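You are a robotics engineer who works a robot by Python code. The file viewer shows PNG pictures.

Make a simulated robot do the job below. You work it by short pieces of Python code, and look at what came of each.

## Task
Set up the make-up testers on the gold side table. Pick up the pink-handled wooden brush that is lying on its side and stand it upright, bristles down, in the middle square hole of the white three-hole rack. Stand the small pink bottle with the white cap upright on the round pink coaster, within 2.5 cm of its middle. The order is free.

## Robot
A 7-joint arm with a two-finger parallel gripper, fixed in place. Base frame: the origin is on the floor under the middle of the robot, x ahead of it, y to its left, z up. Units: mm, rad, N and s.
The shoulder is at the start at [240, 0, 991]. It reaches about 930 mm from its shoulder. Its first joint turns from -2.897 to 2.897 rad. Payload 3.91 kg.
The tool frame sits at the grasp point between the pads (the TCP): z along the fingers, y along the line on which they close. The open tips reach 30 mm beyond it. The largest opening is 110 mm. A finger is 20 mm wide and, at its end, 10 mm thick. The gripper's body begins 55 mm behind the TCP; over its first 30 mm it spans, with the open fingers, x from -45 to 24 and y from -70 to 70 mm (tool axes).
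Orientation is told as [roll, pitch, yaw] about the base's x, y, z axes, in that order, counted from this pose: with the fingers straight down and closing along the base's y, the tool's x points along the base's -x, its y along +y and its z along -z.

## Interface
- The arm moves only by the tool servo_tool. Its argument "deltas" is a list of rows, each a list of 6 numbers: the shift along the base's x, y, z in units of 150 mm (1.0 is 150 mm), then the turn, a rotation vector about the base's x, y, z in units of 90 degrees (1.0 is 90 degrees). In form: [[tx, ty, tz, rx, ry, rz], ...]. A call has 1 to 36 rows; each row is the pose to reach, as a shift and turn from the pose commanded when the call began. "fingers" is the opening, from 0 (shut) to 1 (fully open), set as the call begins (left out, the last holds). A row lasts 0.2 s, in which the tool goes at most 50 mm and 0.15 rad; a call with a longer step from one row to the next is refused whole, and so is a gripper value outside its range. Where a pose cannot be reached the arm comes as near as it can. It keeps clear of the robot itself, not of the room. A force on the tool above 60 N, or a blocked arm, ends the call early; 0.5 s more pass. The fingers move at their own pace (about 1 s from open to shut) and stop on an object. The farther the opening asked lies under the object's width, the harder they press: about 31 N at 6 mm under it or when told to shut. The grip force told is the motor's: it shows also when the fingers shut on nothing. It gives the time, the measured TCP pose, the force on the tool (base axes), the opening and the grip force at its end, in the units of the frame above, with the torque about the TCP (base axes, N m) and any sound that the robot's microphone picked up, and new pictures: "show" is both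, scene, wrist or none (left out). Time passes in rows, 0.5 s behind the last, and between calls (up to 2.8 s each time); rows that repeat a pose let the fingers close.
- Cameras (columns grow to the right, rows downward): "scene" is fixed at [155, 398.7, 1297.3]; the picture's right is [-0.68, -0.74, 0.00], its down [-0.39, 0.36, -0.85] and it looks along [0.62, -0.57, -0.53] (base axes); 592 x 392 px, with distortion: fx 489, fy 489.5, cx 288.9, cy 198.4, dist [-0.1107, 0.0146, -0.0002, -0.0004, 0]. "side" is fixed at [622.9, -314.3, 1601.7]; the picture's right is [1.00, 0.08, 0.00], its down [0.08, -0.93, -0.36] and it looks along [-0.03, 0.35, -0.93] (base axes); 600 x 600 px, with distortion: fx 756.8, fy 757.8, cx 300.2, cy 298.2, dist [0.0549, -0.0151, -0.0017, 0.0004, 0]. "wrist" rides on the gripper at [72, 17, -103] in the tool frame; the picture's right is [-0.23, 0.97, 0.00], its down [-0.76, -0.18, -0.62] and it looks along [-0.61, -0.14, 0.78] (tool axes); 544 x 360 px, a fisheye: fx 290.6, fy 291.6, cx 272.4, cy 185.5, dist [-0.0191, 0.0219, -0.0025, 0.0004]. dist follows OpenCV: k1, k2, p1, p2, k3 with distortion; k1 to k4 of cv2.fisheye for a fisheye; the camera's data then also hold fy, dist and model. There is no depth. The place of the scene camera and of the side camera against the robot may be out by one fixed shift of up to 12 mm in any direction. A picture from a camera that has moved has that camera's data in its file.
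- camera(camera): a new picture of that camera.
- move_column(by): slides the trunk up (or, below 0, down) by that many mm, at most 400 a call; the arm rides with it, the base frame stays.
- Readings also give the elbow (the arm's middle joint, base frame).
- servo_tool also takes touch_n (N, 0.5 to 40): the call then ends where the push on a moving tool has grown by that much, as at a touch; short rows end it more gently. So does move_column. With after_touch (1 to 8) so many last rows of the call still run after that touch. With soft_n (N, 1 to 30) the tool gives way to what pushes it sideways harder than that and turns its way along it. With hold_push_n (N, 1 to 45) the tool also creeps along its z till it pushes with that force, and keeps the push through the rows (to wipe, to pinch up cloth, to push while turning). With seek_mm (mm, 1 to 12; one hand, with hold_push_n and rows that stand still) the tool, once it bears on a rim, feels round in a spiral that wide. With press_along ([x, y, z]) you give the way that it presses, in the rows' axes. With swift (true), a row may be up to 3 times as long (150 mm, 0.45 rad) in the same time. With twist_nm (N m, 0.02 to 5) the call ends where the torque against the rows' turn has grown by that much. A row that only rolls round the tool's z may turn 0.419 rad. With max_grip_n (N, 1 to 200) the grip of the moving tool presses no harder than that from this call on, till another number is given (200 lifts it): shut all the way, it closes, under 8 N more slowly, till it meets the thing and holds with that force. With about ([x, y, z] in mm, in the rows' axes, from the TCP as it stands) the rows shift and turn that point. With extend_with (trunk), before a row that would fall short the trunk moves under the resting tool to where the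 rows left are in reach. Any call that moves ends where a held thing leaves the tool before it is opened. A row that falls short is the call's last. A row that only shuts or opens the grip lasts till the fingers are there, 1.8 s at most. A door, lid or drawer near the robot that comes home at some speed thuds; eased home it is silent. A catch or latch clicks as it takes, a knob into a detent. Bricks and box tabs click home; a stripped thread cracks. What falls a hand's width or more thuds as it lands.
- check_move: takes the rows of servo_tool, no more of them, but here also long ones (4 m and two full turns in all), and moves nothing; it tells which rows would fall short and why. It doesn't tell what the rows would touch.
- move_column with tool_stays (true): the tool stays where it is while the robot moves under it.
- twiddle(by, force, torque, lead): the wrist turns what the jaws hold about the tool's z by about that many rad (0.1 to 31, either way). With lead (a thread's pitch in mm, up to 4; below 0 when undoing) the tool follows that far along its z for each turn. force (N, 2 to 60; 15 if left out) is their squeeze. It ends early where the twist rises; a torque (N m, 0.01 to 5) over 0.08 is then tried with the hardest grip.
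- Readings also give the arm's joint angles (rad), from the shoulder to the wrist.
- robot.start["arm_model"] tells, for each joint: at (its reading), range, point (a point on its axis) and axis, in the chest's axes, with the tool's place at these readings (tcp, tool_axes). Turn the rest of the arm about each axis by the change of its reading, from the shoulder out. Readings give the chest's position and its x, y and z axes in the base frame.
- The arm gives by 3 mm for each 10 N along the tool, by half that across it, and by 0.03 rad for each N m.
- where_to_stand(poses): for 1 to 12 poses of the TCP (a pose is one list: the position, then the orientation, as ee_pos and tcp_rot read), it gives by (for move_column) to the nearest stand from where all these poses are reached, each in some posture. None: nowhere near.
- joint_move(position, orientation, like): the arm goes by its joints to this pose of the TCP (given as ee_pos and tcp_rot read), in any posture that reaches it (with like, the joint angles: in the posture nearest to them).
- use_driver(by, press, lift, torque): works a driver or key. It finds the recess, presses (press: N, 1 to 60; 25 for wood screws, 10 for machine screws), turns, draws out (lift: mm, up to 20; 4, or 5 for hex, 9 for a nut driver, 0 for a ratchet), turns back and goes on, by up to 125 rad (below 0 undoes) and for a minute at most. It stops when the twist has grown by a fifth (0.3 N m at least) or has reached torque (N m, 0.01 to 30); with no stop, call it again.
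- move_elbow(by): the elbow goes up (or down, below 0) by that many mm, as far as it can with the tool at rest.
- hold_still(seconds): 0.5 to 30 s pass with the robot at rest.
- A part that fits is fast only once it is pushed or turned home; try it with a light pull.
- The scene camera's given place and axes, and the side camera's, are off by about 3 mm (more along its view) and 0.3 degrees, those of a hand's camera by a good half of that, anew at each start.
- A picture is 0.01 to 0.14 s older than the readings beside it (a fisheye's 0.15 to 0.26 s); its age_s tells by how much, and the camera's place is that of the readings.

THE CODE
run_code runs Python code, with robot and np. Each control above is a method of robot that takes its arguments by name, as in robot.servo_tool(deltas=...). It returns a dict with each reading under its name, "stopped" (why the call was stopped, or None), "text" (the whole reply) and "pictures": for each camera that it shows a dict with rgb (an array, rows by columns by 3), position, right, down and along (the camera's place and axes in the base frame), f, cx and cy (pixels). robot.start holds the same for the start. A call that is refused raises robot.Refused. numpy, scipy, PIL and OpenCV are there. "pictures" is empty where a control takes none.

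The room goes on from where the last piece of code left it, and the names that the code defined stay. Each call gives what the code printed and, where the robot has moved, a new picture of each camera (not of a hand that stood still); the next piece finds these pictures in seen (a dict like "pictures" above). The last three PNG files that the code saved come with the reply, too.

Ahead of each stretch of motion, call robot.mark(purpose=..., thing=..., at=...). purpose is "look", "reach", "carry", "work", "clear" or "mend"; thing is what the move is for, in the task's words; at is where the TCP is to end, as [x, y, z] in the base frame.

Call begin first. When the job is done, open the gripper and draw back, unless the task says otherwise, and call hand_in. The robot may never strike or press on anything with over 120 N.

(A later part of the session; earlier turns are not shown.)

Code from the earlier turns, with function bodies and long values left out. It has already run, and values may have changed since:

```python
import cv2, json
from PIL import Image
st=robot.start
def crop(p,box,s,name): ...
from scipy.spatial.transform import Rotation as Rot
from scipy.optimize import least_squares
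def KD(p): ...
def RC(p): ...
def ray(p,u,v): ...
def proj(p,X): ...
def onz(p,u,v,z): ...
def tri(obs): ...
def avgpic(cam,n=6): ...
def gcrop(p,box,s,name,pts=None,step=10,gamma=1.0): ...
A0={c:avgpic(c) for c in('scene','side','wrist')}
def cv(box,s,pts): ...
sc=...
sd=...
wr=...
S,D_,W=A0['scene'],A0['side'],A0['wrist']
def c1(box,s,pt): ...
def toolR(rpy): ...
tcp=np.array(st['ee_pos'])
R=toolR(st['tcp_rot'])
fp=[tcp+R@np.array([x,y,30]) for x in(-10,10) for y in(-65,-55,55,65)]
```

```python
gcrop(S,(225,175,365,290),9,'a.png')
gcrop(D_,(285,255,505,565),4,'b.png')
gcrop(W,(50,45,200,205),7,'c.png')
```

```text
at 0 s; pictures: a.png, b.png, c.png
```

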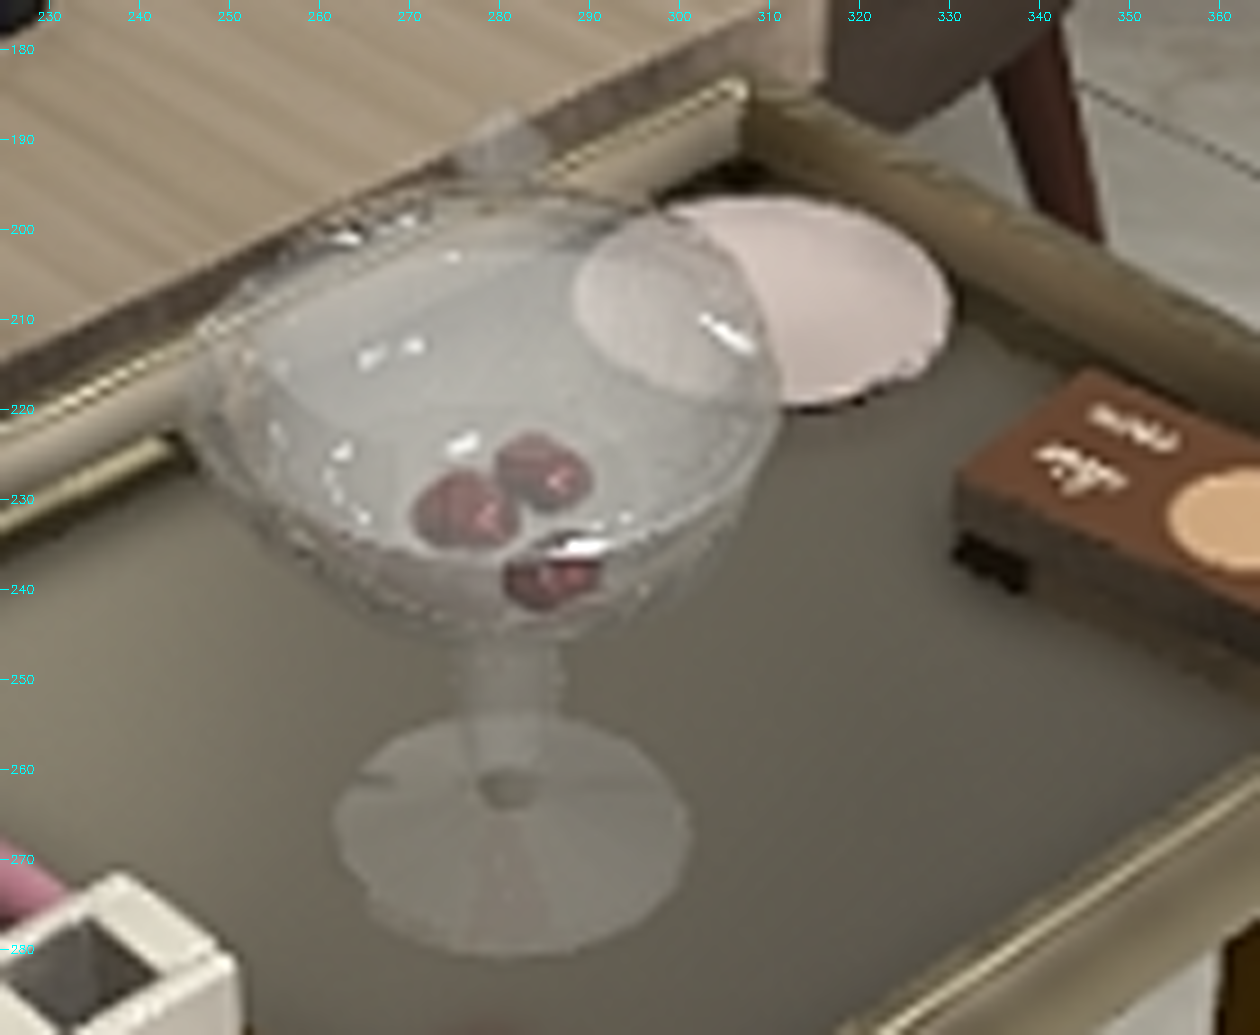

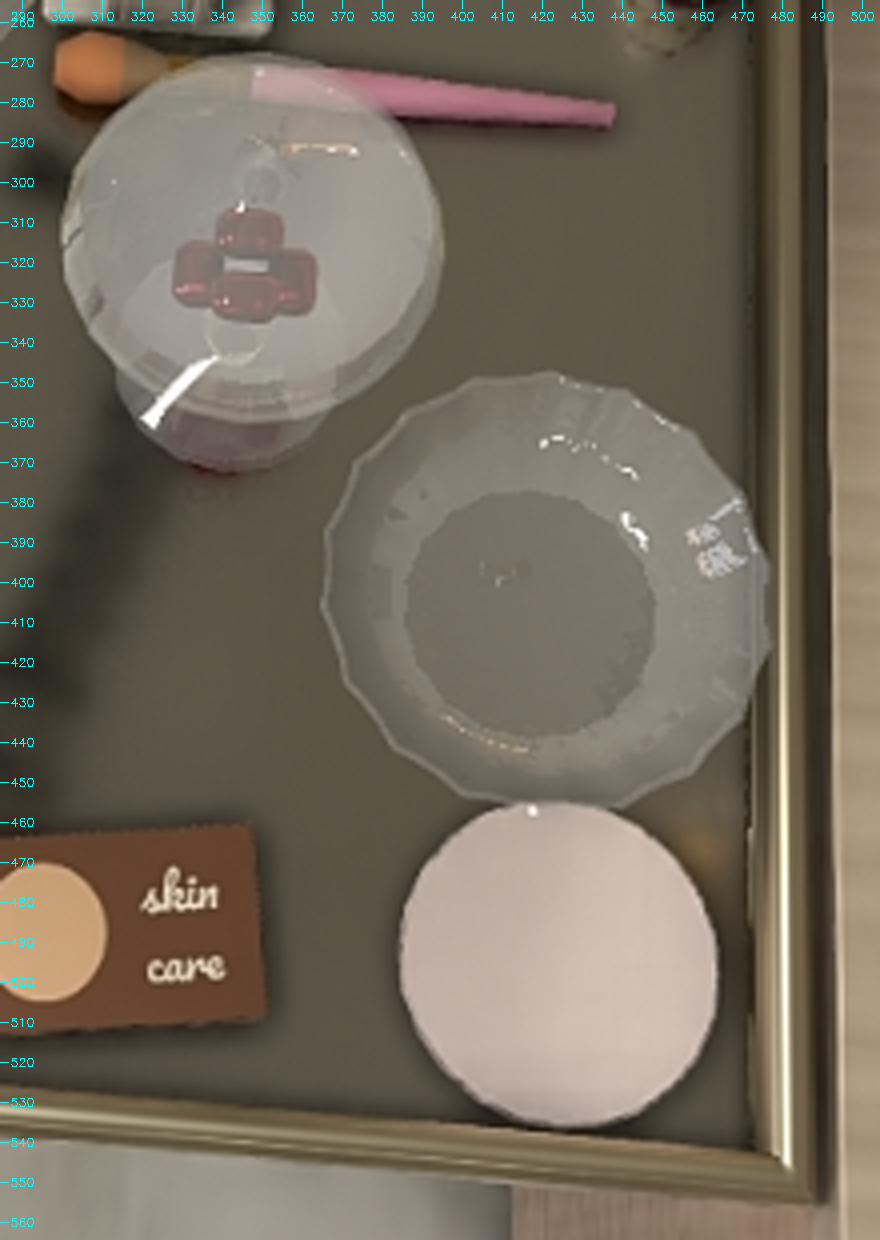

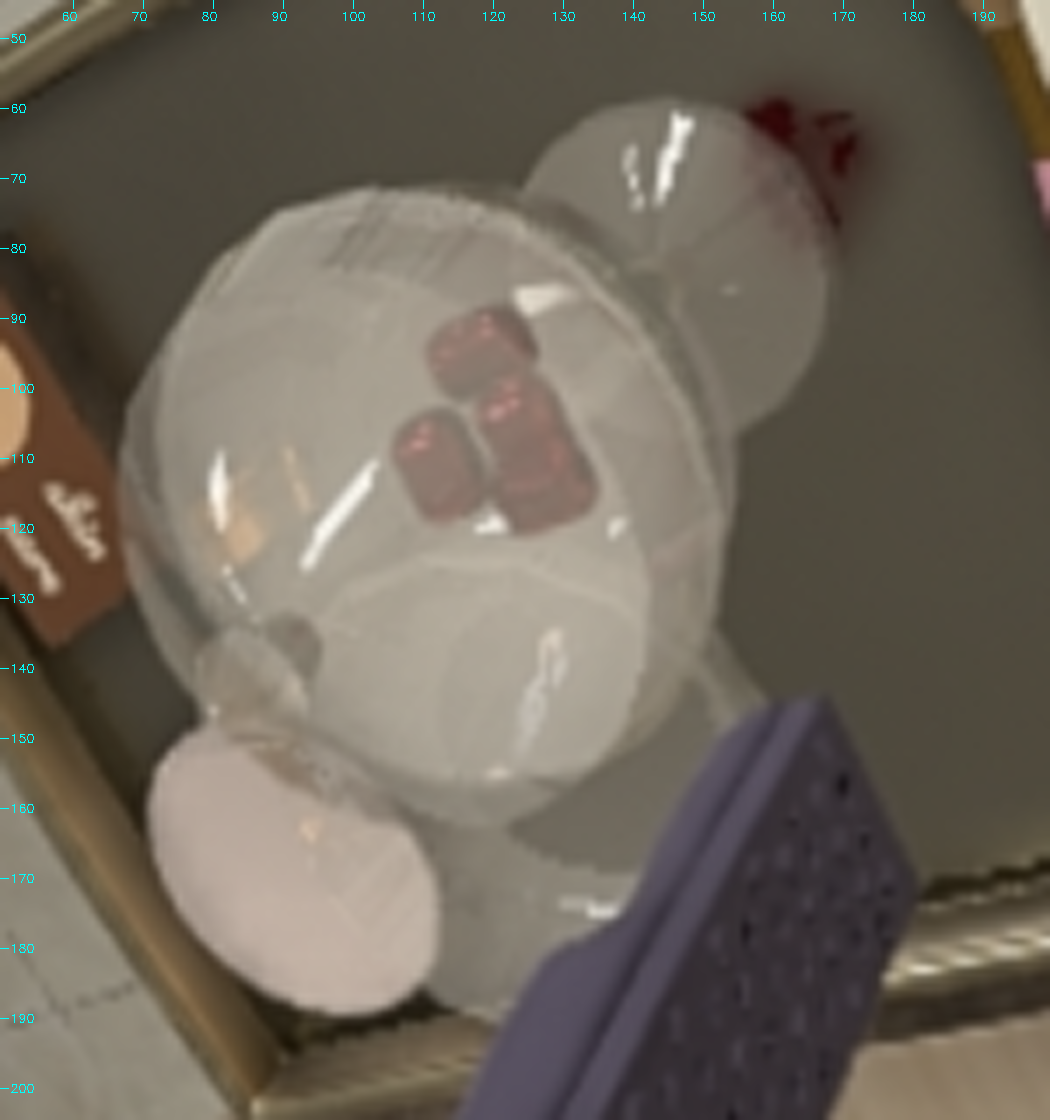

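```python
a=lambda p:(S,*c1((225,175),9,p)); b=lambda p:(D_,*c1((285,255),4,p)); c=lambda p:(W,*c1((50,45),7,p))
print('knob',tri([a((500,152)),b((260,172)),c((245,675))]))
print('foot',tri([a((510,830)),b((232,358))]))
print('coaster',tri([a((762,298)),b((559,963)),c((293,868))]))
print('rim corner +x-y',tri([a((745,85)),b((790,1168)),c((262,1110))]))
print('desk corner',tri([(S,316.3,171.5),(D_,496.5,594)]))
print('rim corner -x-y',tri([(S,407,235),(D_,233.5,532),(W,10.5,80)]))
print('rim corner +x+y',tri([(S,120,270.5),(D_,485.5,180.5),(W,333,156.5)]))
def circ(c,r,z,n=40): return [[c[0]+r*np.cos(t),c[1]+r*np.sin(t),z] for t in np.linspace(0,2*np.pi,n,endpoint=False)]
for z in(820,830,840): print(z,[onz(*b(p),z) for p in[(62,235),(444,240),(255,52),(250,423)]])
print('dish',[onz(*b(p),765) for p in[(322,600),(772,600),(550,372),(550,812)]])
print('coaster',[onz(*b(p),743) for p in[(399,960),(719,968),(555,800),(565,1128)]])
```

```text
knob (array([649.575, -39.854, 894.397]), [3.2, 1.6, 3.2])
foot (array([651.925, -41.132, 740.664]), [1.1, 1.1])
coaster (array([ 751.055, -207.606,  740.527]), [3.0, 1.0, 3.5])
rim corner +x-y (array([ 810.044, -257.567,  752.573]), [2.6, 1.5, 3.4])
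desk corner (array([ 824.131, -302.008,  764.02 ]), [1.1, 1.1])
rim corner -x-y (array([ 547.22 , -264.243,  752.818]), [1.9, 0.6, 2.2])
rim corner +x+y (array([815.358, 183.446, 755.249]), [1.6, 1.8, 3.2])
820 [array([599.866, -35.592, 820.   ]), array([704.216, -28.523, 820.   ]), array([649.369,  23.063, 820.   ]), array([654.408, -84.715, 820.   ])]
830 [array([600.161, -39.158, 830.   ]), array([703.176, -32.179, 830.   ]), array([649.031,  18.747, 830.   ]), array([654.005, -87.652, 830.   ])]
840 [array([600.456, -42.723, 840.   ]), array([702.136, -35.835, 840.   ]), array([648.692,  14.432, 840.   ]), array([653.602, -90.589, 840.   ])]
dish [array([ 679.773, -118.249,  765.   ]), array([ 805.021, -107.759,  765.   ]), array([741.795, -46.261, 765.   ]), array([ 744.649, -171.663,  765.   ])]
coaster [array([ 707.359, -211.655,  743.   ]), array([ 794.847, -206.293,  743.   ]), array([ 749.173, -164.468,  743.   ]), array([ 753.609, -251.698,  743.   ])]
at 0 s; pictures: none, as the robot has not moved
```

```python
# observations: name -> list of (cam, pic, u, v)
OBS={}
def ob(n,cam,p,uv): OBS.setdefault(n,[]).append((cam,p,uv[0],uv[1]))
for i,(a_,b_,c_) in enumerate(zip(sc,sd,wr)):
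    ob('h%d'%i,'scene',S,a_);ob('h%d'%i,'side',D_,b_);ob('h%d'%i,'wrist',W,c_)
ob('bend','scene',S,c1((150,220),9,(497,335)));ob('bend','side',D_,c1((340,190),8,(790,751)));ob('bend','wrist',W,c1((170,50),8,(461,720)))
ob('cap','scene',S,c1((150,220),9,(141,137)));ob('cap','side',D_,c1((340,190),8,(1030,223)));ob('cap','wrist',W,c1((170,50),8,(820,975)))
ob('btip','scene',S,c1((150,220),9,(1049,758)));ob('btip','side',D_,c1((285,150),9,(122,1090)))
ob('coaster','scene',S,a((762,298))[1:]);ob('coaster','side',D_,b((559,963))[1:]);ob('coaster','wrist',W,c((293,868))[1:])
for i,(s_,w_) in enumerate(zip([(383,438),(509,397),(797,300),(911,263)],[(453.5,218.7),(364,239.5),(148,268.5),(90.5,272)])):
    ob('s%d'%i,'scene',S,c1((100,90),8,s_));ob('s%d'%i,'wrist',W,w_)
CAL={c:np.zeros(6) for c in('scene','side','wrist')}
def fix(cam,p,cal=None):
    d=(cal or CAL)[cam]; q=dict(p); Rc=RC(p)
    U,_,Vt=np.linalg.svd(Rc);Rc=U@Vt
    q['position']=np.array(p['position'])+(Rc.T@d[:3] if cam=='wrist' else d[:3])
    Rn=Rot.from_rotvec(d[3:]).as_matrix()@Rc
    q['right'],q['down'],q['along']=Rn; return q
def bundle():
    names=list(OBS)
    X0=[tri([(fix(c,p),u,v) for c,p,u,v in OBS[n]])[0] for n in names]
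    def unpack(x):
        cal={'scene':x[3:9].copy(),'side':x[9:15].copy(),'wrist':x[15:21].copy()}
        cal['scene'][:3]+=x[:3];cal['side'][:3]+=x[:3]; return cal,x[21:].reshape(-1,3)
    def f(x):
        cal,X=unpack(x); r=[x[:3]/6,x[3:6]/2.5,x[6:9]/.004,x[9:12]/2.5,x[12:15]/.004,x[15:18]/1.2,x[18:21]/.0025]
        cache={}
        for n,P in zip(names,X):
            for c,p,u,v in OBS[n]:
                if id(p) not in cache: cache[id(p)]=fix(c,p,cal)
                r.append((proj(cache[id(p)],P)[0]-(u,v))/.5)
        return np.concatenate(r)
    s=least_squares(f,np.r_[np.zeros(21),np.ravel(X0)],loss='soft_l1',f_scale=2,x_scale='jac')
    cal,X=unpack(s.x); CAL.update(cal)
    sg=np.sqrt(np.diag(np.linalg.inv(s.jac.T@s.jac)))[21:].reshape(-1,3)
    print('rms px',np.sqrt(np.mean(s.fun[21:]**2))*.5,'shift',s.x[:3]); print({k:(v[:3],np.degrees(v[3:])) for k,v in cal.items()})
    return dict(zip(names,X)),dict(zip(names,sg))
PT,SG=bundle()
for n in PT: print(n,PT[n],SG[n])
gcrop(S,(100,140,250,225),8,'a.png',proj(fix('scene',S),fp))
gcrop(D_,(330,90,410,190),8,'b.png',proj(fix('side',D_),fp))
gcrop(W,(70,70,480,290),3,'c.png',np.r_[proj(fix('wrist',W),fp),[(453.5,218.7),(364,239.5),(148,268.5),(90.5,272)]])
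```

```text
rms px 0.17922134442207918 shift [-2.384 -0.303 -2.542]
{'scene': (array([-2.917, -0.292, -2.392]), array([ 0.132, -0.037, -0.073])), 'side': (array([-2.26 , -0.366, -3.129]), array([ 0.041, -0.03 ,  0.038])), 'wrist': (array([ 0.033,  0.131, -0.023]), array([0.022, 0.032, 0.035]))}
h0 [629.166 160.024 794.749] [1.446 1.41  2.384]
h1 [629.292 138.906 794.552] [1.439 1.403 2.359]
h2 [609.161 139.35  794.215] [1.417 1.403 2.366]
h3 [609.133 160.328 794.115] [1.419 1.405 2.381]
h4 [629.309 126.631 794.848] [1.437 1.408 2.349]
h5 [629.29  105.722 794.624] [1.436 1.414 2.299]
h6 [609.261 105.881 793.959] [1.416 1.413 2.304]
h7 [608.986 127.119 794.181] [1.415 1.401 2.328]
h8 [629.216  93.801 794.538] [1.44  1.426 2.294]
h9 [629.408  72.658 794.432] [1.439 1.447 2.256]
h10 [609.192  73.034 793.975] [1.422 1.446 2.252]
h11 [609.033  93.985 793.912] [1.417 1.423 2.283]
bend [761.104  43.605 738.712] [1.794 1.561 2.659]
cap [783.537 102.353 803.971] [1.799 1.463 2.278]
btip [589.454  43.965 745.442] [1.52  1.57  2.581]
coaster [ 750.056 -209.222  736.61 ] [1.853 2.232 2.776]
s0 [ 628.166  178.686 1053.965] [1.447 1.29  1.353]
s1 [ 628.655  158.087 1053.768] [1.669 1.208 1.503]
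s2 [ 629.173  107.608 1053.438] [2.778 2.511 2.305]
s3 [ 629.672   86.146 1053.189] [1.96  2.335 1.707]
at 0 s; pictures: a.png, b.png, c.png
```

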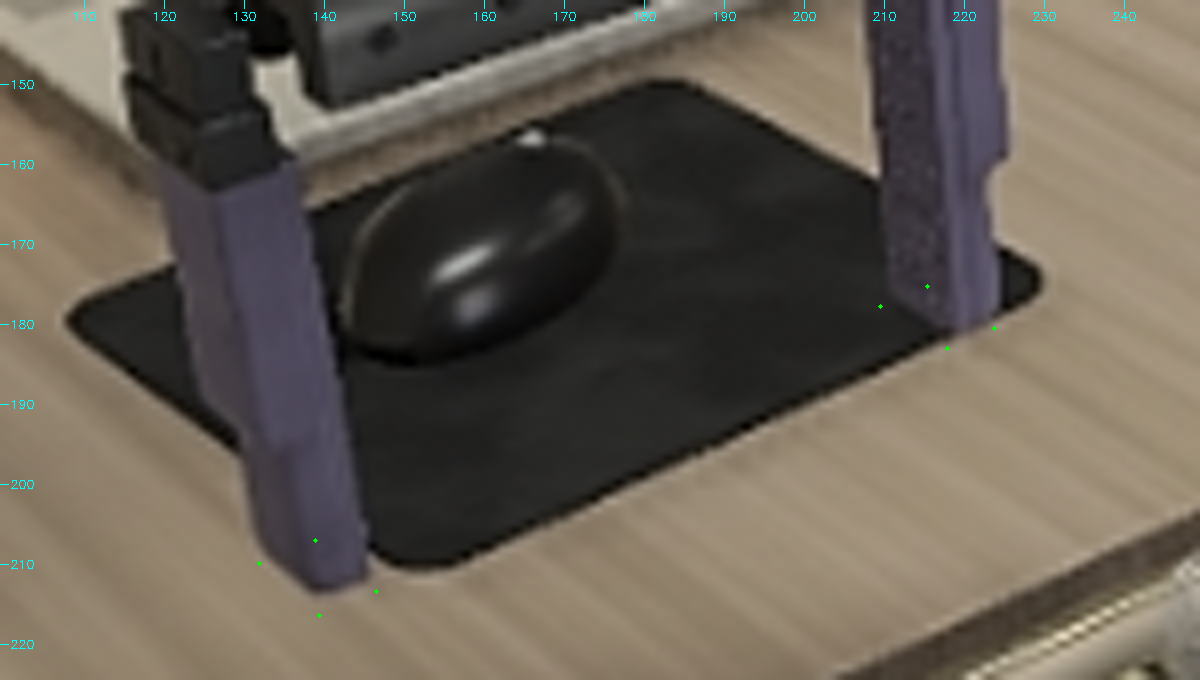

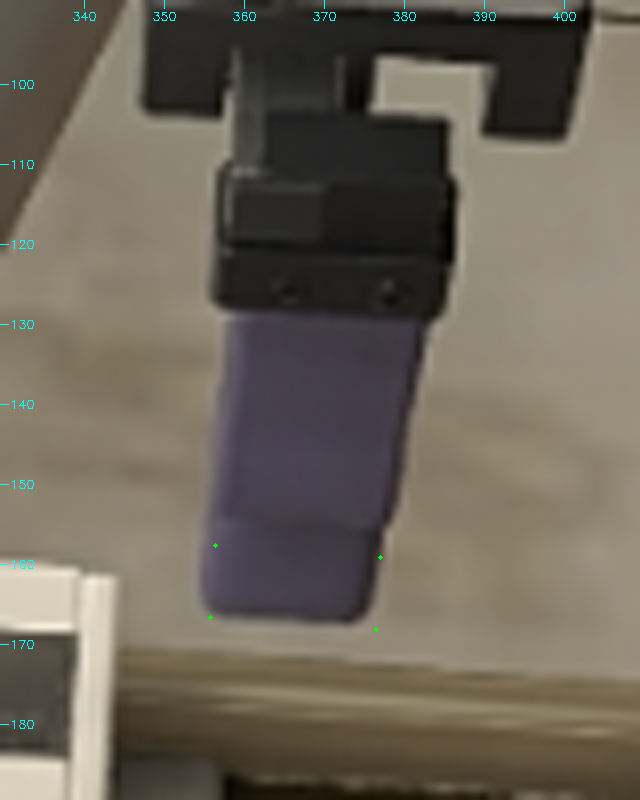

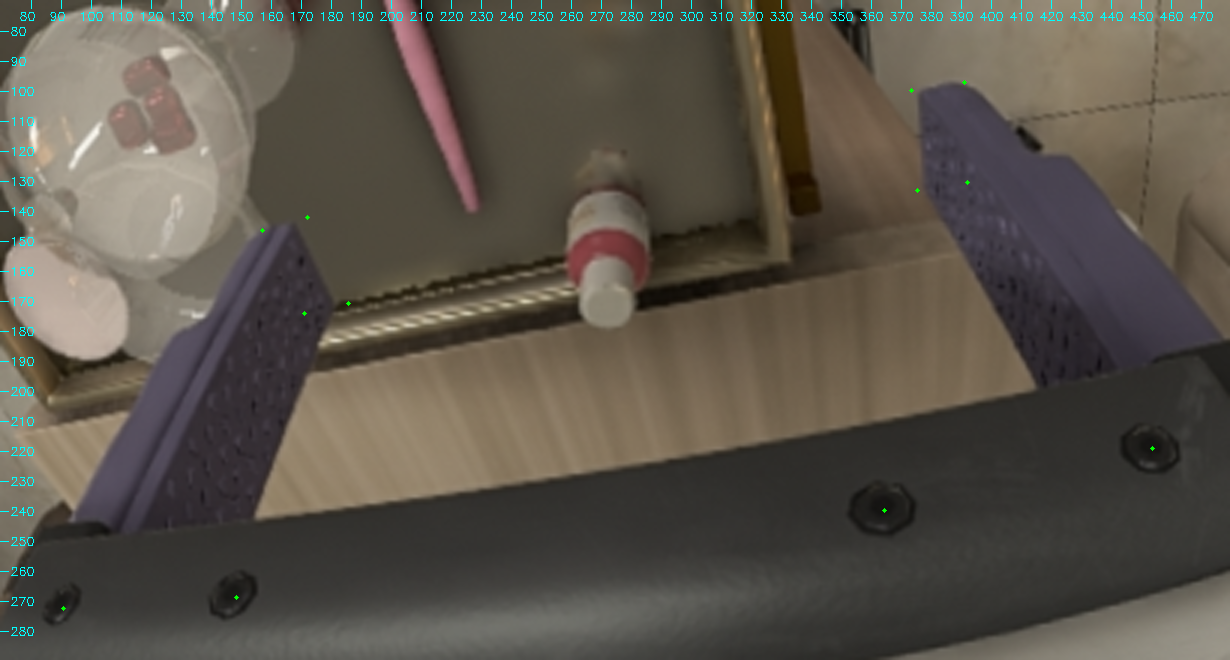

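```python
from scipy.spatial.transform import Slerp
from scipy.interpolate import PchipInterpolator
R0=np.diag([-1.,1,-1])
def Rt(pitch=0,yaw=0): return Rot.from_euler('yz',[pitch,yaw],degrees=True).as_matrix()@R0
CMD={'p':np.array([653.0,132.5,988.0]),'R':R0.copy()}
def row(p,R): return list((np.array(p)-CMD['p'])/150)+list(Rot.from_matrix(R@CMD['R'].T).as_rotvec()/(np.pi/2))
plan=[([783.5,102.4,860],Rt()),([783.5,102.4,775],Rt()),([783.5,102.4,850],Rt()),([750,-209,850],Rt()),([750,-209,779],Rt()),([750,-209,870],Rt()),([760,44,880],Rt(30)),([725,44,768],Rt(30)),([740,60,920],Rt(30)),([680,110,980],Rt(-15,10)),([600,110,960],Rt(-60,20)),([600,110,880],Rt(-60,20))]
print(Rt(30)[:,2],Rt(-60,20)[:,2])
r=robot.check_move(deltas=[row(*q) for q in plan]); print(r['text'])
am=st['arm_model']
def fk(q,chest):
    T=np.eye(4);pts=[]
    for i in range(7):
        p=np.array(am['point'][i]);ax=np.array(am['axis'][i]);ax/=np.linalg.norm(ax)
        pts.append((T@np.r_[p,1])[:3]+chest)
        M=np.eye(4);M[:3,:3]=Rot.from_rotvec(ax*(q[i]-am['at'][i])).as_matrix();M[:3,3]=p-M[:3,:3]@p;T=T@M
    return (T@np.r_[am['tcp'],1])[:3]+chest,T[:3,:3]@np.array(am['tool_axes']).T,np.array(pts)
def ikstep(q,p,R,chest):
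    q=q.copy()
    for it in range(8):
        def e(q):
            a,b,_=fk(q,chest); return np.r_[(p-a)/300,Rot.from_matrix(R@b.T).as_rotvec()]
        e0=e(q)
        if np.linalg.norm(e0)<1e-4: break
        J=np.array([(e(q+1e-5*np.eye(7)[i])-e0)/1e-5 for i in range(7)]).T
        q-=np.linalg.pinv(J)@e0
    return q
def simplan(plan,q,chest):
    q=np.array(q);p,R,_=fk(q,chest)
    for P,RR in plan:
        sl=Slerp([0,1],Rot.from_matrix([R,RR]))
        for t in np.linspace(0,1,9)[1:]: q=ikstep(q,p+(np.array(P)-p)*t,sl(t).as_matrix(),chest)
        p,R,pts=fk(q,chest); print(p.round(),q.round(2),'elb',pts[3].round(),'wr',pts[5].round())
simplan(plan,am['at'],np.array([140,0,992.]))
```

```text
[-0.5    0.    -0.866] [ 0.814  0.296 -0.5  ]
would fall short: row 11, 12 (row 11: joint 4 at its end (1 is at the shoulder); short by 24.0 mm and 0.244 rad; the last pose is in reach with the trunk moved by -200.0 mm; with extend_with the robot looks for a place from which the rows are in reach)
[783. 102. 860.] [ 0.61  1.8  -1.62  1.58 -1.34  1.52 -2.19] elb [ 548. -172. 1074.] wr [ 784.  102. 1065.]
[783. 102. 775.] [ 0.6   1.7  -1.73  1.6  -1.45  1.41 -2.17] elb [ 555. -173. 1032.] wr [784. 102. 980.]
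[783. 102. 850.] [ 0.61  1.79 -1.63  1.58 -1.35  1.51 -2.18] elb [ 549. -172. 1069.] wr [ 784.  102. 1055.]
[ 750. -209.  850.] [ 1.19  1.77 -1.6   1.59 -1.37  1.53 -2.75] elb [ 404. -315. 1061.] wr [ 750. -209. 1055.]
[ 750. -209.  779.] [ 1.18  1.68 -1.7   1.6  -1.47  1.44 -2.73] elb [ 408. -319. 1026.] wr [ 750. -209.  984.]
[ 750. -209.  870.] [ 1.19  1.79 -1.58  1.58 -1.35  1.56 -2.75] elb [ 404. -313. 1071.] wr [ 750. -209. 1075.]
[760.  44. 880.] [ 0.55  1.77 -1.67  1.24 -1.    1.94 -2.41] elb [ 560. -154. 1061.] wr [ 863.   44. 1058.]
[725.  44. 768.] [ 0.62  1.64 -1.77  1.42 -1.11  1.76 -2.36] elb [ 552. -182. 1009.] wr [828.  44. 946.]
[740.  60. 920.] [ 0.56  1.83 -1.62  1.31 -0.94  1.97 -2.32] elb [ 553. -157. 1082.] wr [ 843.   60. 1098.]
[680. 110. 980.] [ 0.88  2.03 -1.32  2.02 -1.28  1.44 -2.1 ] elb [ 470. -224. 1158.] wr [ 628.  101. 1178.]
[600. 110. 960.] [ 1.22  1.89 -1.28  2.74 -2.25  1.15 -1.6 ] elb [ 389. -306. 1116.] wr [ 433.   49. 1063.]
[600. 110. 880.] [ 1.12  1.78 -1.66  2.78 -2.67  1.22 -1.51] elb [ 424. -303. 1063.] wr [433.  49. 983.]
at 0 s; pictures: scene, wrist, side
```

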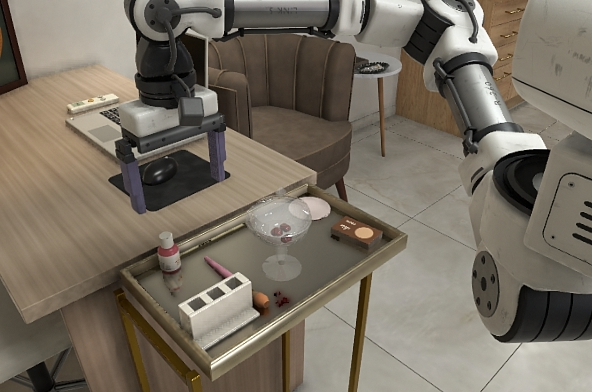

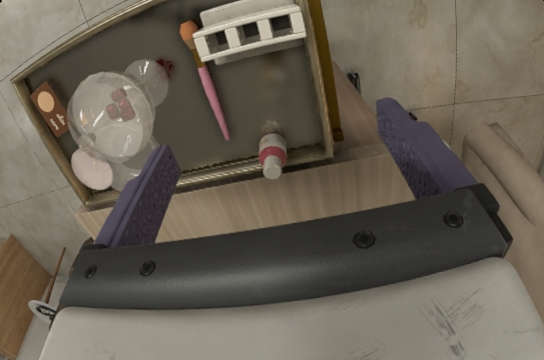

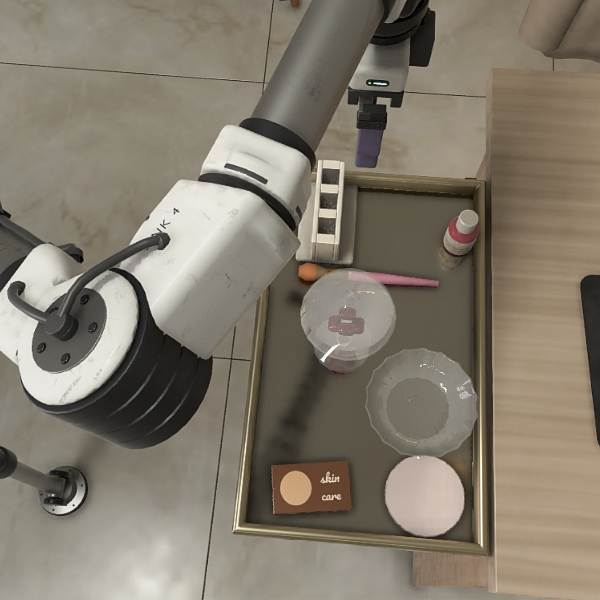

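```python
Sf,Df,Wf=fix('scene',S),fix('side',D_),fix('wrist',W)
hole=np.mean([PT['h%d'%i] for i in range(12)],0);print(hole)
for tilt in(35,45):
  for yaw in(60,90,120,150,-45,-90):
    Rg=Rt(tilt);Re=Rt(tilt-90,yaw)
    g=np.array([712,44,741.])
    pg=g-Rg[:,2]*22
    e1=np.r_[hole[:2],940]-Re[:,2]*22; e2=e1-[0,0,75]
    pl=plan[:6]+[(pg+[20,0,100],Rg),(pg,Rg),(pg+[30,20,150],Rg),(e1,Re),(e2,Re)]
    print(tilt,yaw,robot.check_move(deltas=[row(*q) for q in pl])['text'])
    import io,contextlib
    f=io.StringIO()
    with contextlib.redirect_stdout(f): simplan(pl,am['at'],np.array([140,0,992.]))
    print('\n'.join(f.getvalue().split('\n')[-5:-1]))
bc=PT['cap']
pts=circ(bc,11.5,804)+circ(bc,18,776)+circ(bc,18,736)
gcrop(S,(150,225,280,320),10,'a.png',proj(Sf,pts))
gcrop(D_,(430,200,490,275),12,'b.png',proj(Df,pts))
gcrop(W,(245,120,300,190),12,'c.png',proj(Wf,pts))
```

```text
[619.204 116.453 794.342]
35 60 would fall short: row 11 (row 11: joint 7 at its end (1 is at the shoulder); short by 66.0 mm and 0.0 rad; another posture of the arm reaches the last pose; with extend_with the robot looks for a place from which the rows are in reach)
[725.  44. 759.] [ 0.58  1.61 -1.79  1.34 -1.07  1.82 -2.39] elb [ 559. -170.  998.] wr [842.  44. 927.]
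[755.  64. 909.] [ 0.48  1.79 -1.66  1.16 -0.92  2.04 -2.37] elb [ 568. -132. 1067.] wr [ 872.   64. 1077.]
[610. 101. 953.] [ 1.32  1.38 -1.22  2.48 -1.51  0.98 -3.02] elb [ 360. -337.  937.] wr [ 526.  -45. 1070.]
[610. 101. 878.] [ 1.39  1.27 -1.46  2.51 -1.71  0.92 -3.09] elb [ 336. -333.  889.] wr [526. -45. 995.]
35 90 would fall short: row 10, 11 (row 10: joint 6, 7 at its end (1 is at the shoulder); short by 43.0 mm and 0.628 rad; another posture of the arm reaches the last pose; with extend_with the robot looks for a place from which the rows are in reach)
[725.  44. 759.] [ 0.58  1.61 -1.79  1.34 -1.07  1.82 -2.39] elb [ 559. -170.  998.] wr [842.  44. 927.]
[755.  64. 909.] [ 0.48  1.79 -1.66  1.16 -0.92  2.04 -2.37] elb [ 568. -132. 1067.] wr [ 872.   64. 1077.]
[619.  98. 953.] [ 1.13  1.2  -1.11  2.19 -1.13  1.33 -3.67] elb [ 414. -295.  875.] wr [ 619.  -70. 1070.]
[619.  98. 878.] [ 1.21  1.07 -1.28  2.21 -1.26  1.31 -3.77] elb [ 385. -287.  827.] wr [619. -70. 995.]
35 120 would fall short: row 10, 11 (row 10: joint 6, 7 at its end (1 is at the shoulder); short by 64.0 mm and 1.152 rad; another posture of the arm reaches the last pose; with extend_with the robot looks for a place from which the rows are in reach)
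[725.  44. 759.] [ 0.58  1.61 -1.79  1.34 -1.07  1.82 -2.39] elb [ 559. -170.  998.] wr [842.  44. 927.]
[755.  64. 909.] [ 0.48  1.79 -1.66  1.16 -0.92  2.04 -2.37] elb [ 568. -132. 1067.] wr [ 872.   64. 1077.]
[628. 101. 953.] [ 0.88  1.19 -1.04  1.88 -0.92  1.69 -4.06] elb [ 481. -243.  875.] wr [ 712.  -45. 1070.]
[628. 101. 878.] [ 0.94  1.06 -1.15  1.91 -1.04  1.69 -4.16] elb [ 457. -240.  829.] wr [712. -45. 995.]
35 150 would fall short: row 10, 11 (row 10: joint 6, 7 at its end (1 is at the shoulder); short by 80.0 mm and 1.71 rad; another posture of the arm reaches the last pose; with extend_with the robot looks for a place from which the rows are in reach)
[725.  44. 759.] [ 0.58  1.61 -1.79  1.34 -1.07  1.82 -2.39] elb [ 559. -170.  998.] wr [842.  44. 927.]
[755.  64. 909.] [ 0.48  1.79 -1.66  1.16 -0.92  2.04 -2.37] elb [ 568. -132. 1067.] wr [ 872.   64. 1077.]
[635. 107. 953.] [ 0.62  1.24 -1.    1.63 -0.81  2.06 -4.35] elb [ 539. -178.  892.] wr [ 780.   23. 1070.]
[635. 107. 878.] [ 0.66  1.11 -1.08  1.65 -0.95  2.06 -4.46] elb [ 519. -178.  847.] wr [780.  23. 995.]
35 -45 every row is in reach
[725.  44. 759.] [ 0.58  1.61 -1.79  1.34 -1.07  1.82 -2.39] elb [ 559. -170.  998.] wr [842.  44. 927.]
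[755.  64. 909.] [ 0.48  1.79 -1.66  1.16 -0.92  2.04 -2.37] elb [ 568. -132. 1067.] wr [ 872.   64. 1077.]
[606. 129. 953.] [ 0.36  2.52 -1.79  2.3  -1.46  1.64 -0.6 ] elb [ 453.  -44. 1281.] wr [ 488.  248. 1070.]
[606. 129. 878.] [ 0.2   2.35 -2.    2.33 -1.6   1.66 -0.42] elb [ 507.  -22. 1235.] wr [488. 248. 995.]
35 -90 would fall short: row 10, 11 (row 10: joint 2, 6 at its end (1 is at the shoulder); short by 24.0 mm and 0.314 rad; another posture of the arm reaches the last pose; with extend_with the robot looks for a place from which the rows are in reach)
[725.  44. 759.] [ 0.58  1.61 -1.79  1.34 -1.07  1.82 -2.39] elb [ 559. -170.  998.] wr [842.  44. 927.]
[755.  64. 909.] [ 0.48  1.79 -1.66  1.16 -0.92  2.04 -2.37] elb [ 568. -132. 1067.] wr [ 872.   64. 1077.]
[619. 134. 953.] [ 0.1   2.37 -2.09  1.84 -1.04  1.95 -0.26] elb [ 505.    3. 1238.] wr [ 619.  302. 1070.]
[619. 134. 878.] [ 0.05  2.23 -2.17  1.87 -1.11  1.87 -0.15] elb [ 537.   14. 1198.] wr [619. 302. 995.]
45 60 every row is in reach
[728.  44. 757.] [ 0.5   1.56 -1.82  1.16 -0.99  1.97 -2.44] elb [ 572. -142.  980.] wr [873.  44. 901.]
[758.  64. 907.] [ 0.39  1.75 -1.71  0.98 -0.86  2.19 -2.41] elb [ 582. -103. 1050.] wr [ 903.   64. 1051.]
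[611. 103. 956.] [ 1.23  1.5  -1.17  2.42 -1.44  1.11 -2.96] elb [ 390. -329.  980.] wr [ 539.  -23. 1101.]
[611. 103. 881.] [ 1.29  1.4  -1.39  2.48 -1.65  1.04 -2.99] elb [ 374. -331.  935.] wr [ 539.  -23. 1026.]
45 90 would fall short: row 10, 11 (row 10: joint 6, 7 at its end (1 is at the shoulder); short by 40.0 mm and 0.576 rad; another posture of the arm reaches the last pose; with extend_with the robot looks for a place from which the rows are in reach)
[728.  44. 757.] [ 0.5   1.56 -1.82  1.16 -0.99  1.97 -2.44] elb [ 572. -142.  980.] wr [873.  44. 901.]
[758.  64. 907.] [ 0.39  1.75 -1.71  0.98 -0.86  2.19 -2.41] elb [ 582. -103. 1050.] wr [ 903.   64. 1051.]
[619. 101. 956.] [ 1.08  1.32 -1.1   2.18 -1.16  1.4  -3.59] elb [ 435. -295.  917.] wr [ 619.  -44. 1100.]
[619. 101. 881.] [ 1.15  1.19 -1.26  2.22 -1.3   1.36 -3.67] elb [ 410. -294.  868.] wr [ 619.  -44. 1025.]
45 120 would fall short: row 10, 11 (row 10: joint 6, 7 at its end (1 is at the shoulder); short by 67.0 mm and 1.187 rad; another posture of the arm reaches the last pose; with extend_with the robot looks for a place from which the rows are in reach)
[728.  44. 757.] [ 0.5   1.56 -1.82  1.16 -0.99  1.97 -2.44] elb [ 572. -142.  980.] wr [873.  44. 901.]
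[758.  64. 907.] [ 0.39  1.75 -1.71  0.98 -0.86  2.19 -2.41] elb [ 582. -103. 1050.] wr [ 903.   64. 1051.]
[627. 103. 956.] [ 0.86  1.28 -1.04  1.91 -0.99  1.73 -4.03] elb [ 492. -245.  905.] wr [ 699.  -23. 1101.]
[627. 103. 881.] [ 0.92  1.15 -1.16  1.95 -1.12  1.71 -4.11] elb [ 469. -245.  858.] wr [ 699.  -23. 1025.]
45 150 would fall short: row 10, 11 (row 10: joint 6, 7 at its end (1 is at the shoulder); short by 88.0 mm and 1.815 rad; another posture of the arm reaches the last pose; with extend_with the robot looks for a place from which the rows are in reach)
[728.  44. 757.] [ 0.5   1.56 -1.82  1.16 -0.99  1.97 -2.44] elb [ 572. -142.  980.] wr [873.  44. 901.]
[758.  64. 907.] [ 0.39  1.75 -1.71  0.98 -0.86  2.19 -2.41] elb [ 582. -103. 1050.] wr [ 903.   64. 1051.]
[633. 109. 956.] [ 0.63  1.29 -1.    1.69 -0.91  2.06 -4.36] elb [ 541. -183.  911.] wr [ 758.   36. 1101.]
[633. 109. 881.] [ 0.67  1.16 -1.09  1.73 -1.05  2.05 -4.46] elb [ 523. -186.  864.] wr [ 758.   36. 1026.]
45 -45 every row is in reach
[728.  44. 757.] [ 0.5   1.56 -1.82  1.16 -0.99  1.97 -2.44] elb [ 572. -142.  980.] wr [873.  44. 901.]
[758.  64. 907.] [ 0.39  1.75 -1.71  0.98 -0.86  2.19 -2.41] elb [ 582. -103. 1050.] wr [ 903.   64. 1051.]
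[608. 127. 956.] [ 0.52  2.56 -1.69  2.27 -1.35  1.49 -0.72] elb [ 432.  -69. 1290.] wr [ 506.  230. 1101.]
[608. 127. 881.] [ 0.34  2.42 -1.91  2.32 -1.51  1.48 -0.53] elb [ 485.  -50. 1253.] wr [ 506.  230. 1026.]
45 -90 would fall short: row 10 (row 10: joint 2, 6 at its end (1 is at the shoulder); short by 8.0 mm and 0.087 rad; another posture of the arm reaches the last pose; with extend_with the robot looks for a place from which the rows are in reach)
[728.  44. 757.] [ 0.5   1.56 -1.82  1.16 -0.99  1.97 -2.44] elb [ 572. -142.  980.] wr [873.  44. 901.]
[758.  64. 907.] [ 0.39  1.75 -1.71  0.98 -0.86  2.19 -2.41] elb [ 582. -103. 1050.] wr [ 903.   64. 1051.]
[619. 132. 956.] [ 0.21  2.45 -2.03  1.88 -0.98  1.79 -0.31] elb [ 484.  -19. 1258.] wr [ 619.  277. 1101.]
[619. 132. 881.] [ 0.15  2.31 -2.12  1.92 -1.07  1.7  -0.2 ] elb [ 520.  -10. 1221.] wr [ 619.  277. 1026.]
at 0 s; pictures: scene, wrist, side, a.png, b.png, c.png
```

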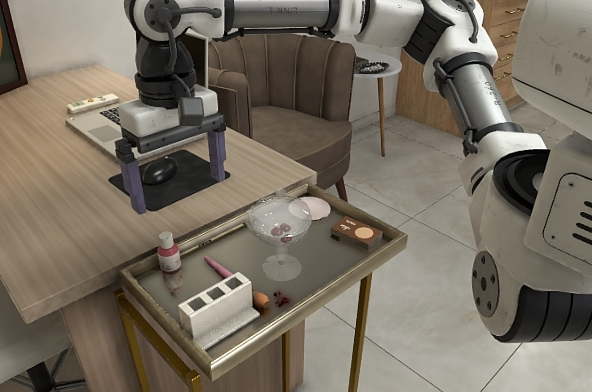

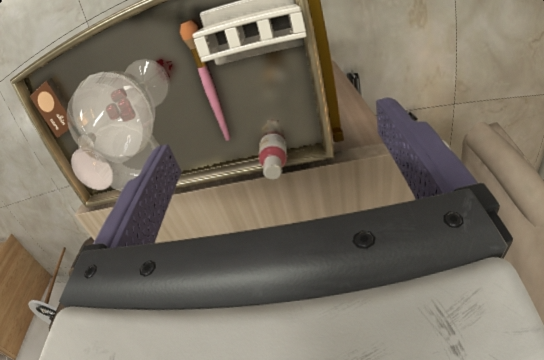

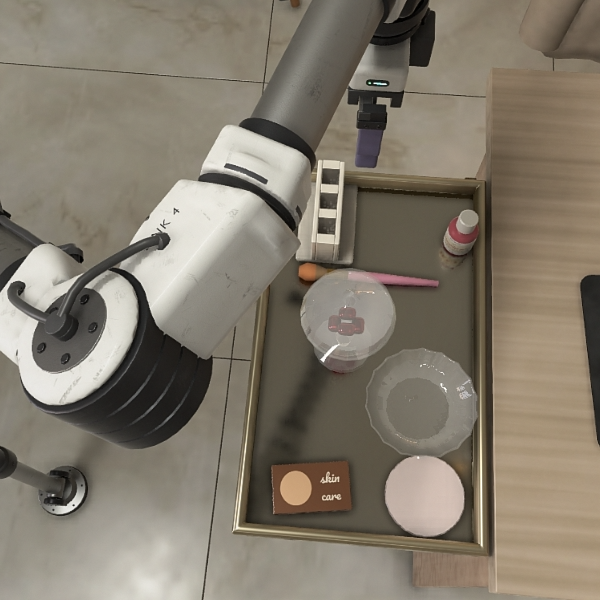

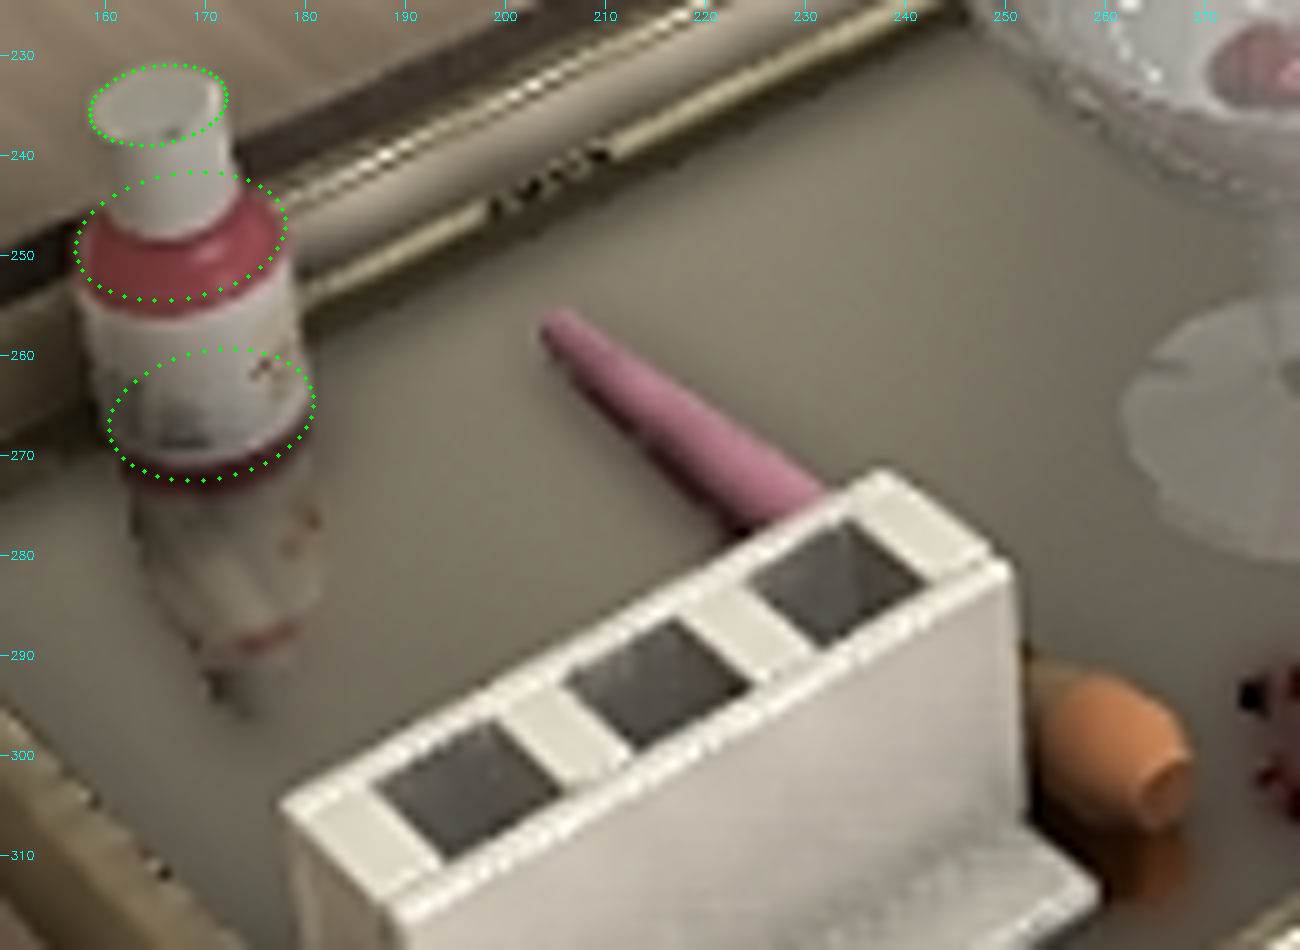

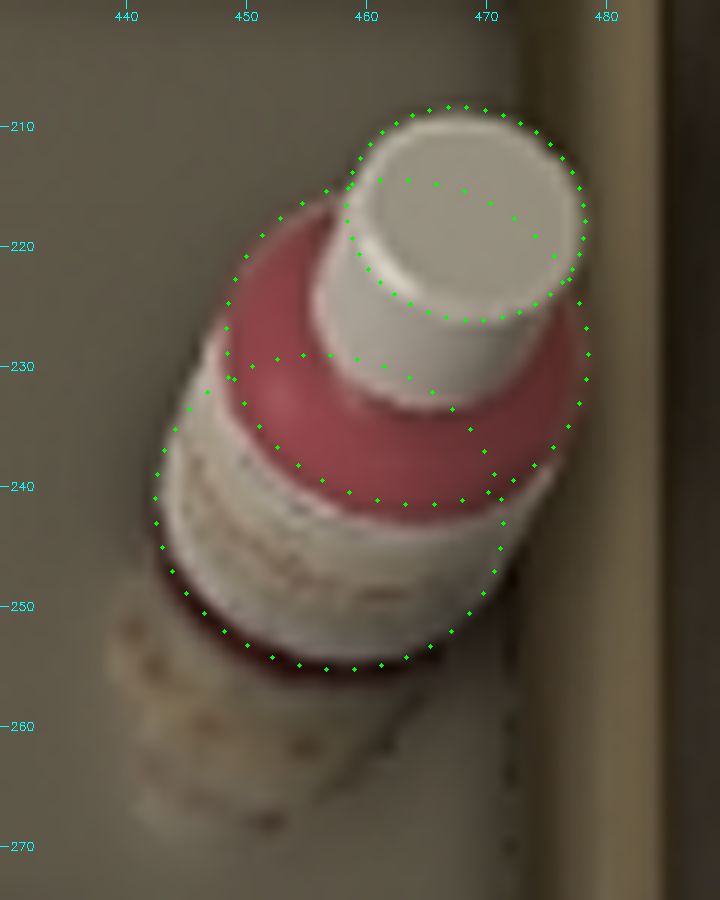

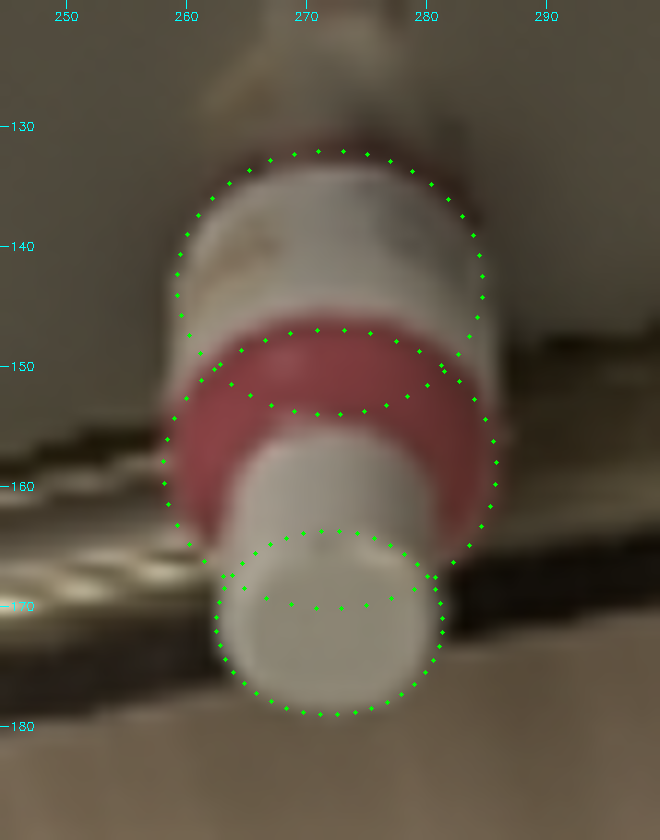

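```python
from scipy.ndimage import gaussian_filter1d
def path(wps,step=35,rstep=0.12,smooth=0.05,nmin=3):
    P=np.array([CMD['p']]+[np.array(w[0],float) for w in wps]);Rs=Rot.from_matrix([CMD['R']]+[w[1] for w in wps])
    seg=[max(np.linalg.norm(P[i+1]-P[i])/step,(Rs[i+1]*Rs[i].inv()).magnitude()/rstep,1e-3) for i in range(len(P)-1)]
    s=np.r_[0,np.cumsum(seg)];L=s[-1];s=s/L
    t=np.linspace(0,1,401);Q=np.array([np.interp(t,s,P[:,k]) for k in range(3)]).T
    if smooth:
        E=np.r_[2*Q[0]-Q[:0:-1],Q,2*Q[-1]-Q[-2::-1]];Q=gaussian_filter1d(E,smooth*400,axis=0)[400:801]
    n=max(nmin,int(np.ceil(L+2)))
    v=np.minimum(1,np.minimum(np.arange(1,n+1)/2.0,np.arange(n,0,-1)/3.5));u=np.clip(np.cumsum(v)/v.sum(),0,1);u[-1]=1
    sl=Slerp(s,Rs)
    return [(np.array([np.interp(x,t,Q[:,k]) for k in range(3)]),sl(x).as_matrix()) for x in u]
def rep(r): print({k:r.get(k) for k in('stopped','time_s','ee_pos','tcp_rot','wrist_force','ft_torque','grip_width','finger_force','joint angles','elbow','chest position')}); print(r['text'][:200] if r['stopped'] else '', [l for l in r['text'].split('\n') if 'sound' in l.lower() or 'heard' in l.lower()])
def go(poses,**kw):
    r=robot.servo_tool(deltas=[row(*q) for q in poses],**kw)
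    if r['stopped'] is None: CMD['p'],CMD['R']=np.array(poses[-1][0],float),poses[-1][1]
    else: CMD['p']=np.array(r['ee_pos']); print('RESYNC p from reading')
    rep(r); return r
def here(): return (CMD['p'].copy(),CMD['R'].copy())
pp=path([([783.5,102.4,890],Rt()),([783.5,102.4,776],Rt())])
print(np.array([p for p,_ in pp]))
robot.mark(purpose='reach',thing='small pink bottle with the white cap',at=[783.5,102.4,776])
r=go(pp,fingers=0.62)
```

```text
[[666.4   129.409 977.937]
 [693.201 123.228 957.811]
 [720.001 117.046 937.685]
 [746.8   110.865 917.559]
 [772.496 104.938 896.857]
 [783.203 102.468 868.352]
 [783.5   102.4   834.425]
 [783.5   102.4   805.212]
 [783.5   102.4   785.737]
 [783.5   102.4   776.   ]]
{'stopped': None, 'time_s': 2.5, 'ee_pos': [782.9, 102.6, 774.9], 'tcp_rot': [0.001, 0.001, 0.001], 'wrist_force': [0.1, 0.2, -0.3], 'ft_torque': [0.02, 0.0, 0.0], 'grip_width': 68.2, 'finger_force': 0.0, 'joint angles': [0.606, 1.649, -1.674, 1.597, -1.492, 1.464, -2.161], 'elbow': [557.3, -175.0, 1014.2], 'chest position': [139.9, -0.8, 991.7]}
 []
at 2 s; pictures: scene, wrist, side
```

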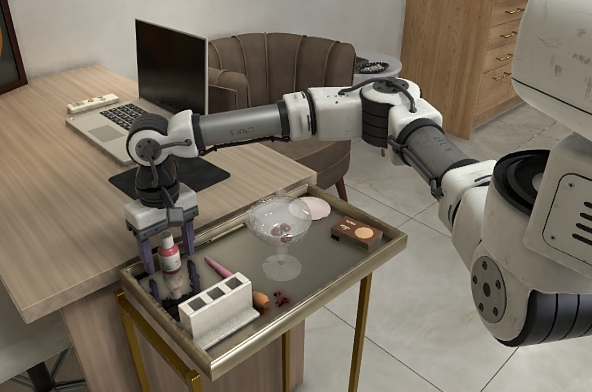

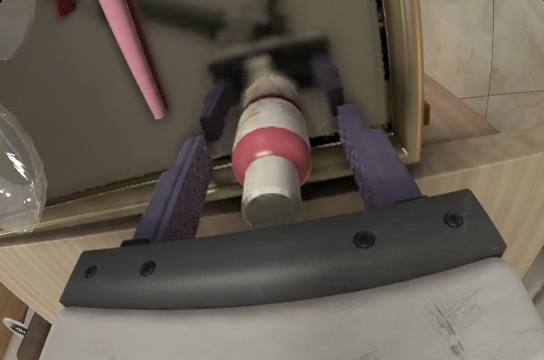

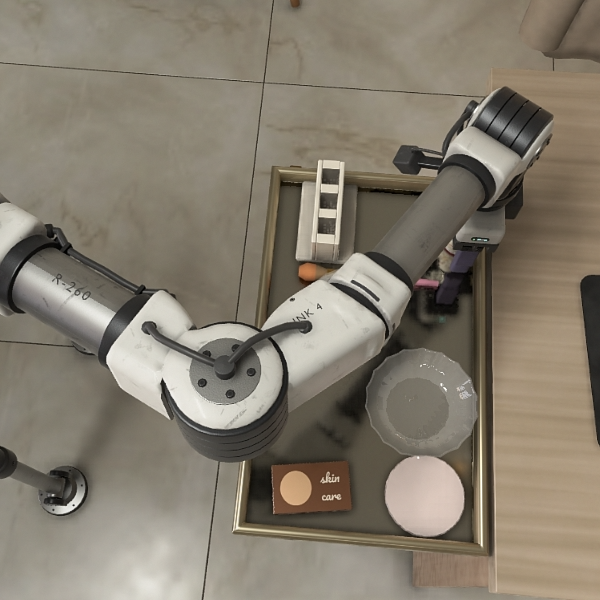

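```python
A1={c:avgpic(c,4) for c in('scene','side','wrist')}; r1=r
W1=A1['wrist'];print(W1['position'])
pts=circ(bc,11.5,804)+circ(bc,18,772)+circ(bc,18,735)+[PT['bend']]
gcrop(W1,(90,0,400,240),4,'a.png',proj(fix('wrist',W1),pts))
gcrop(W1,(130,80,190,130),14,'b.png',proj(fix('wrist',W1),pts))
_,_,J=fk(r['joint angles'],np.array([140,0,992.]));print(J)
gcrop(A1['scene'],(110,70,470,300),4,'c.png',proj(Sf,J),step=20)
```

```text
[711.6 118.4 878.9]
[[ 240.       0.    1092.   ]
 [ 240.       0.     992.   ]
 [ 328.474  -61.34  1000.433]
 [ 555.23  -175.707 1016.527]
 [ 648.14   -99.687 1007.049]
 [ 783.201  102.928  981.475]
 [ 783.095  103.217  911.476]]
at 2 s; pictures: a.png, b.png, c.png
```

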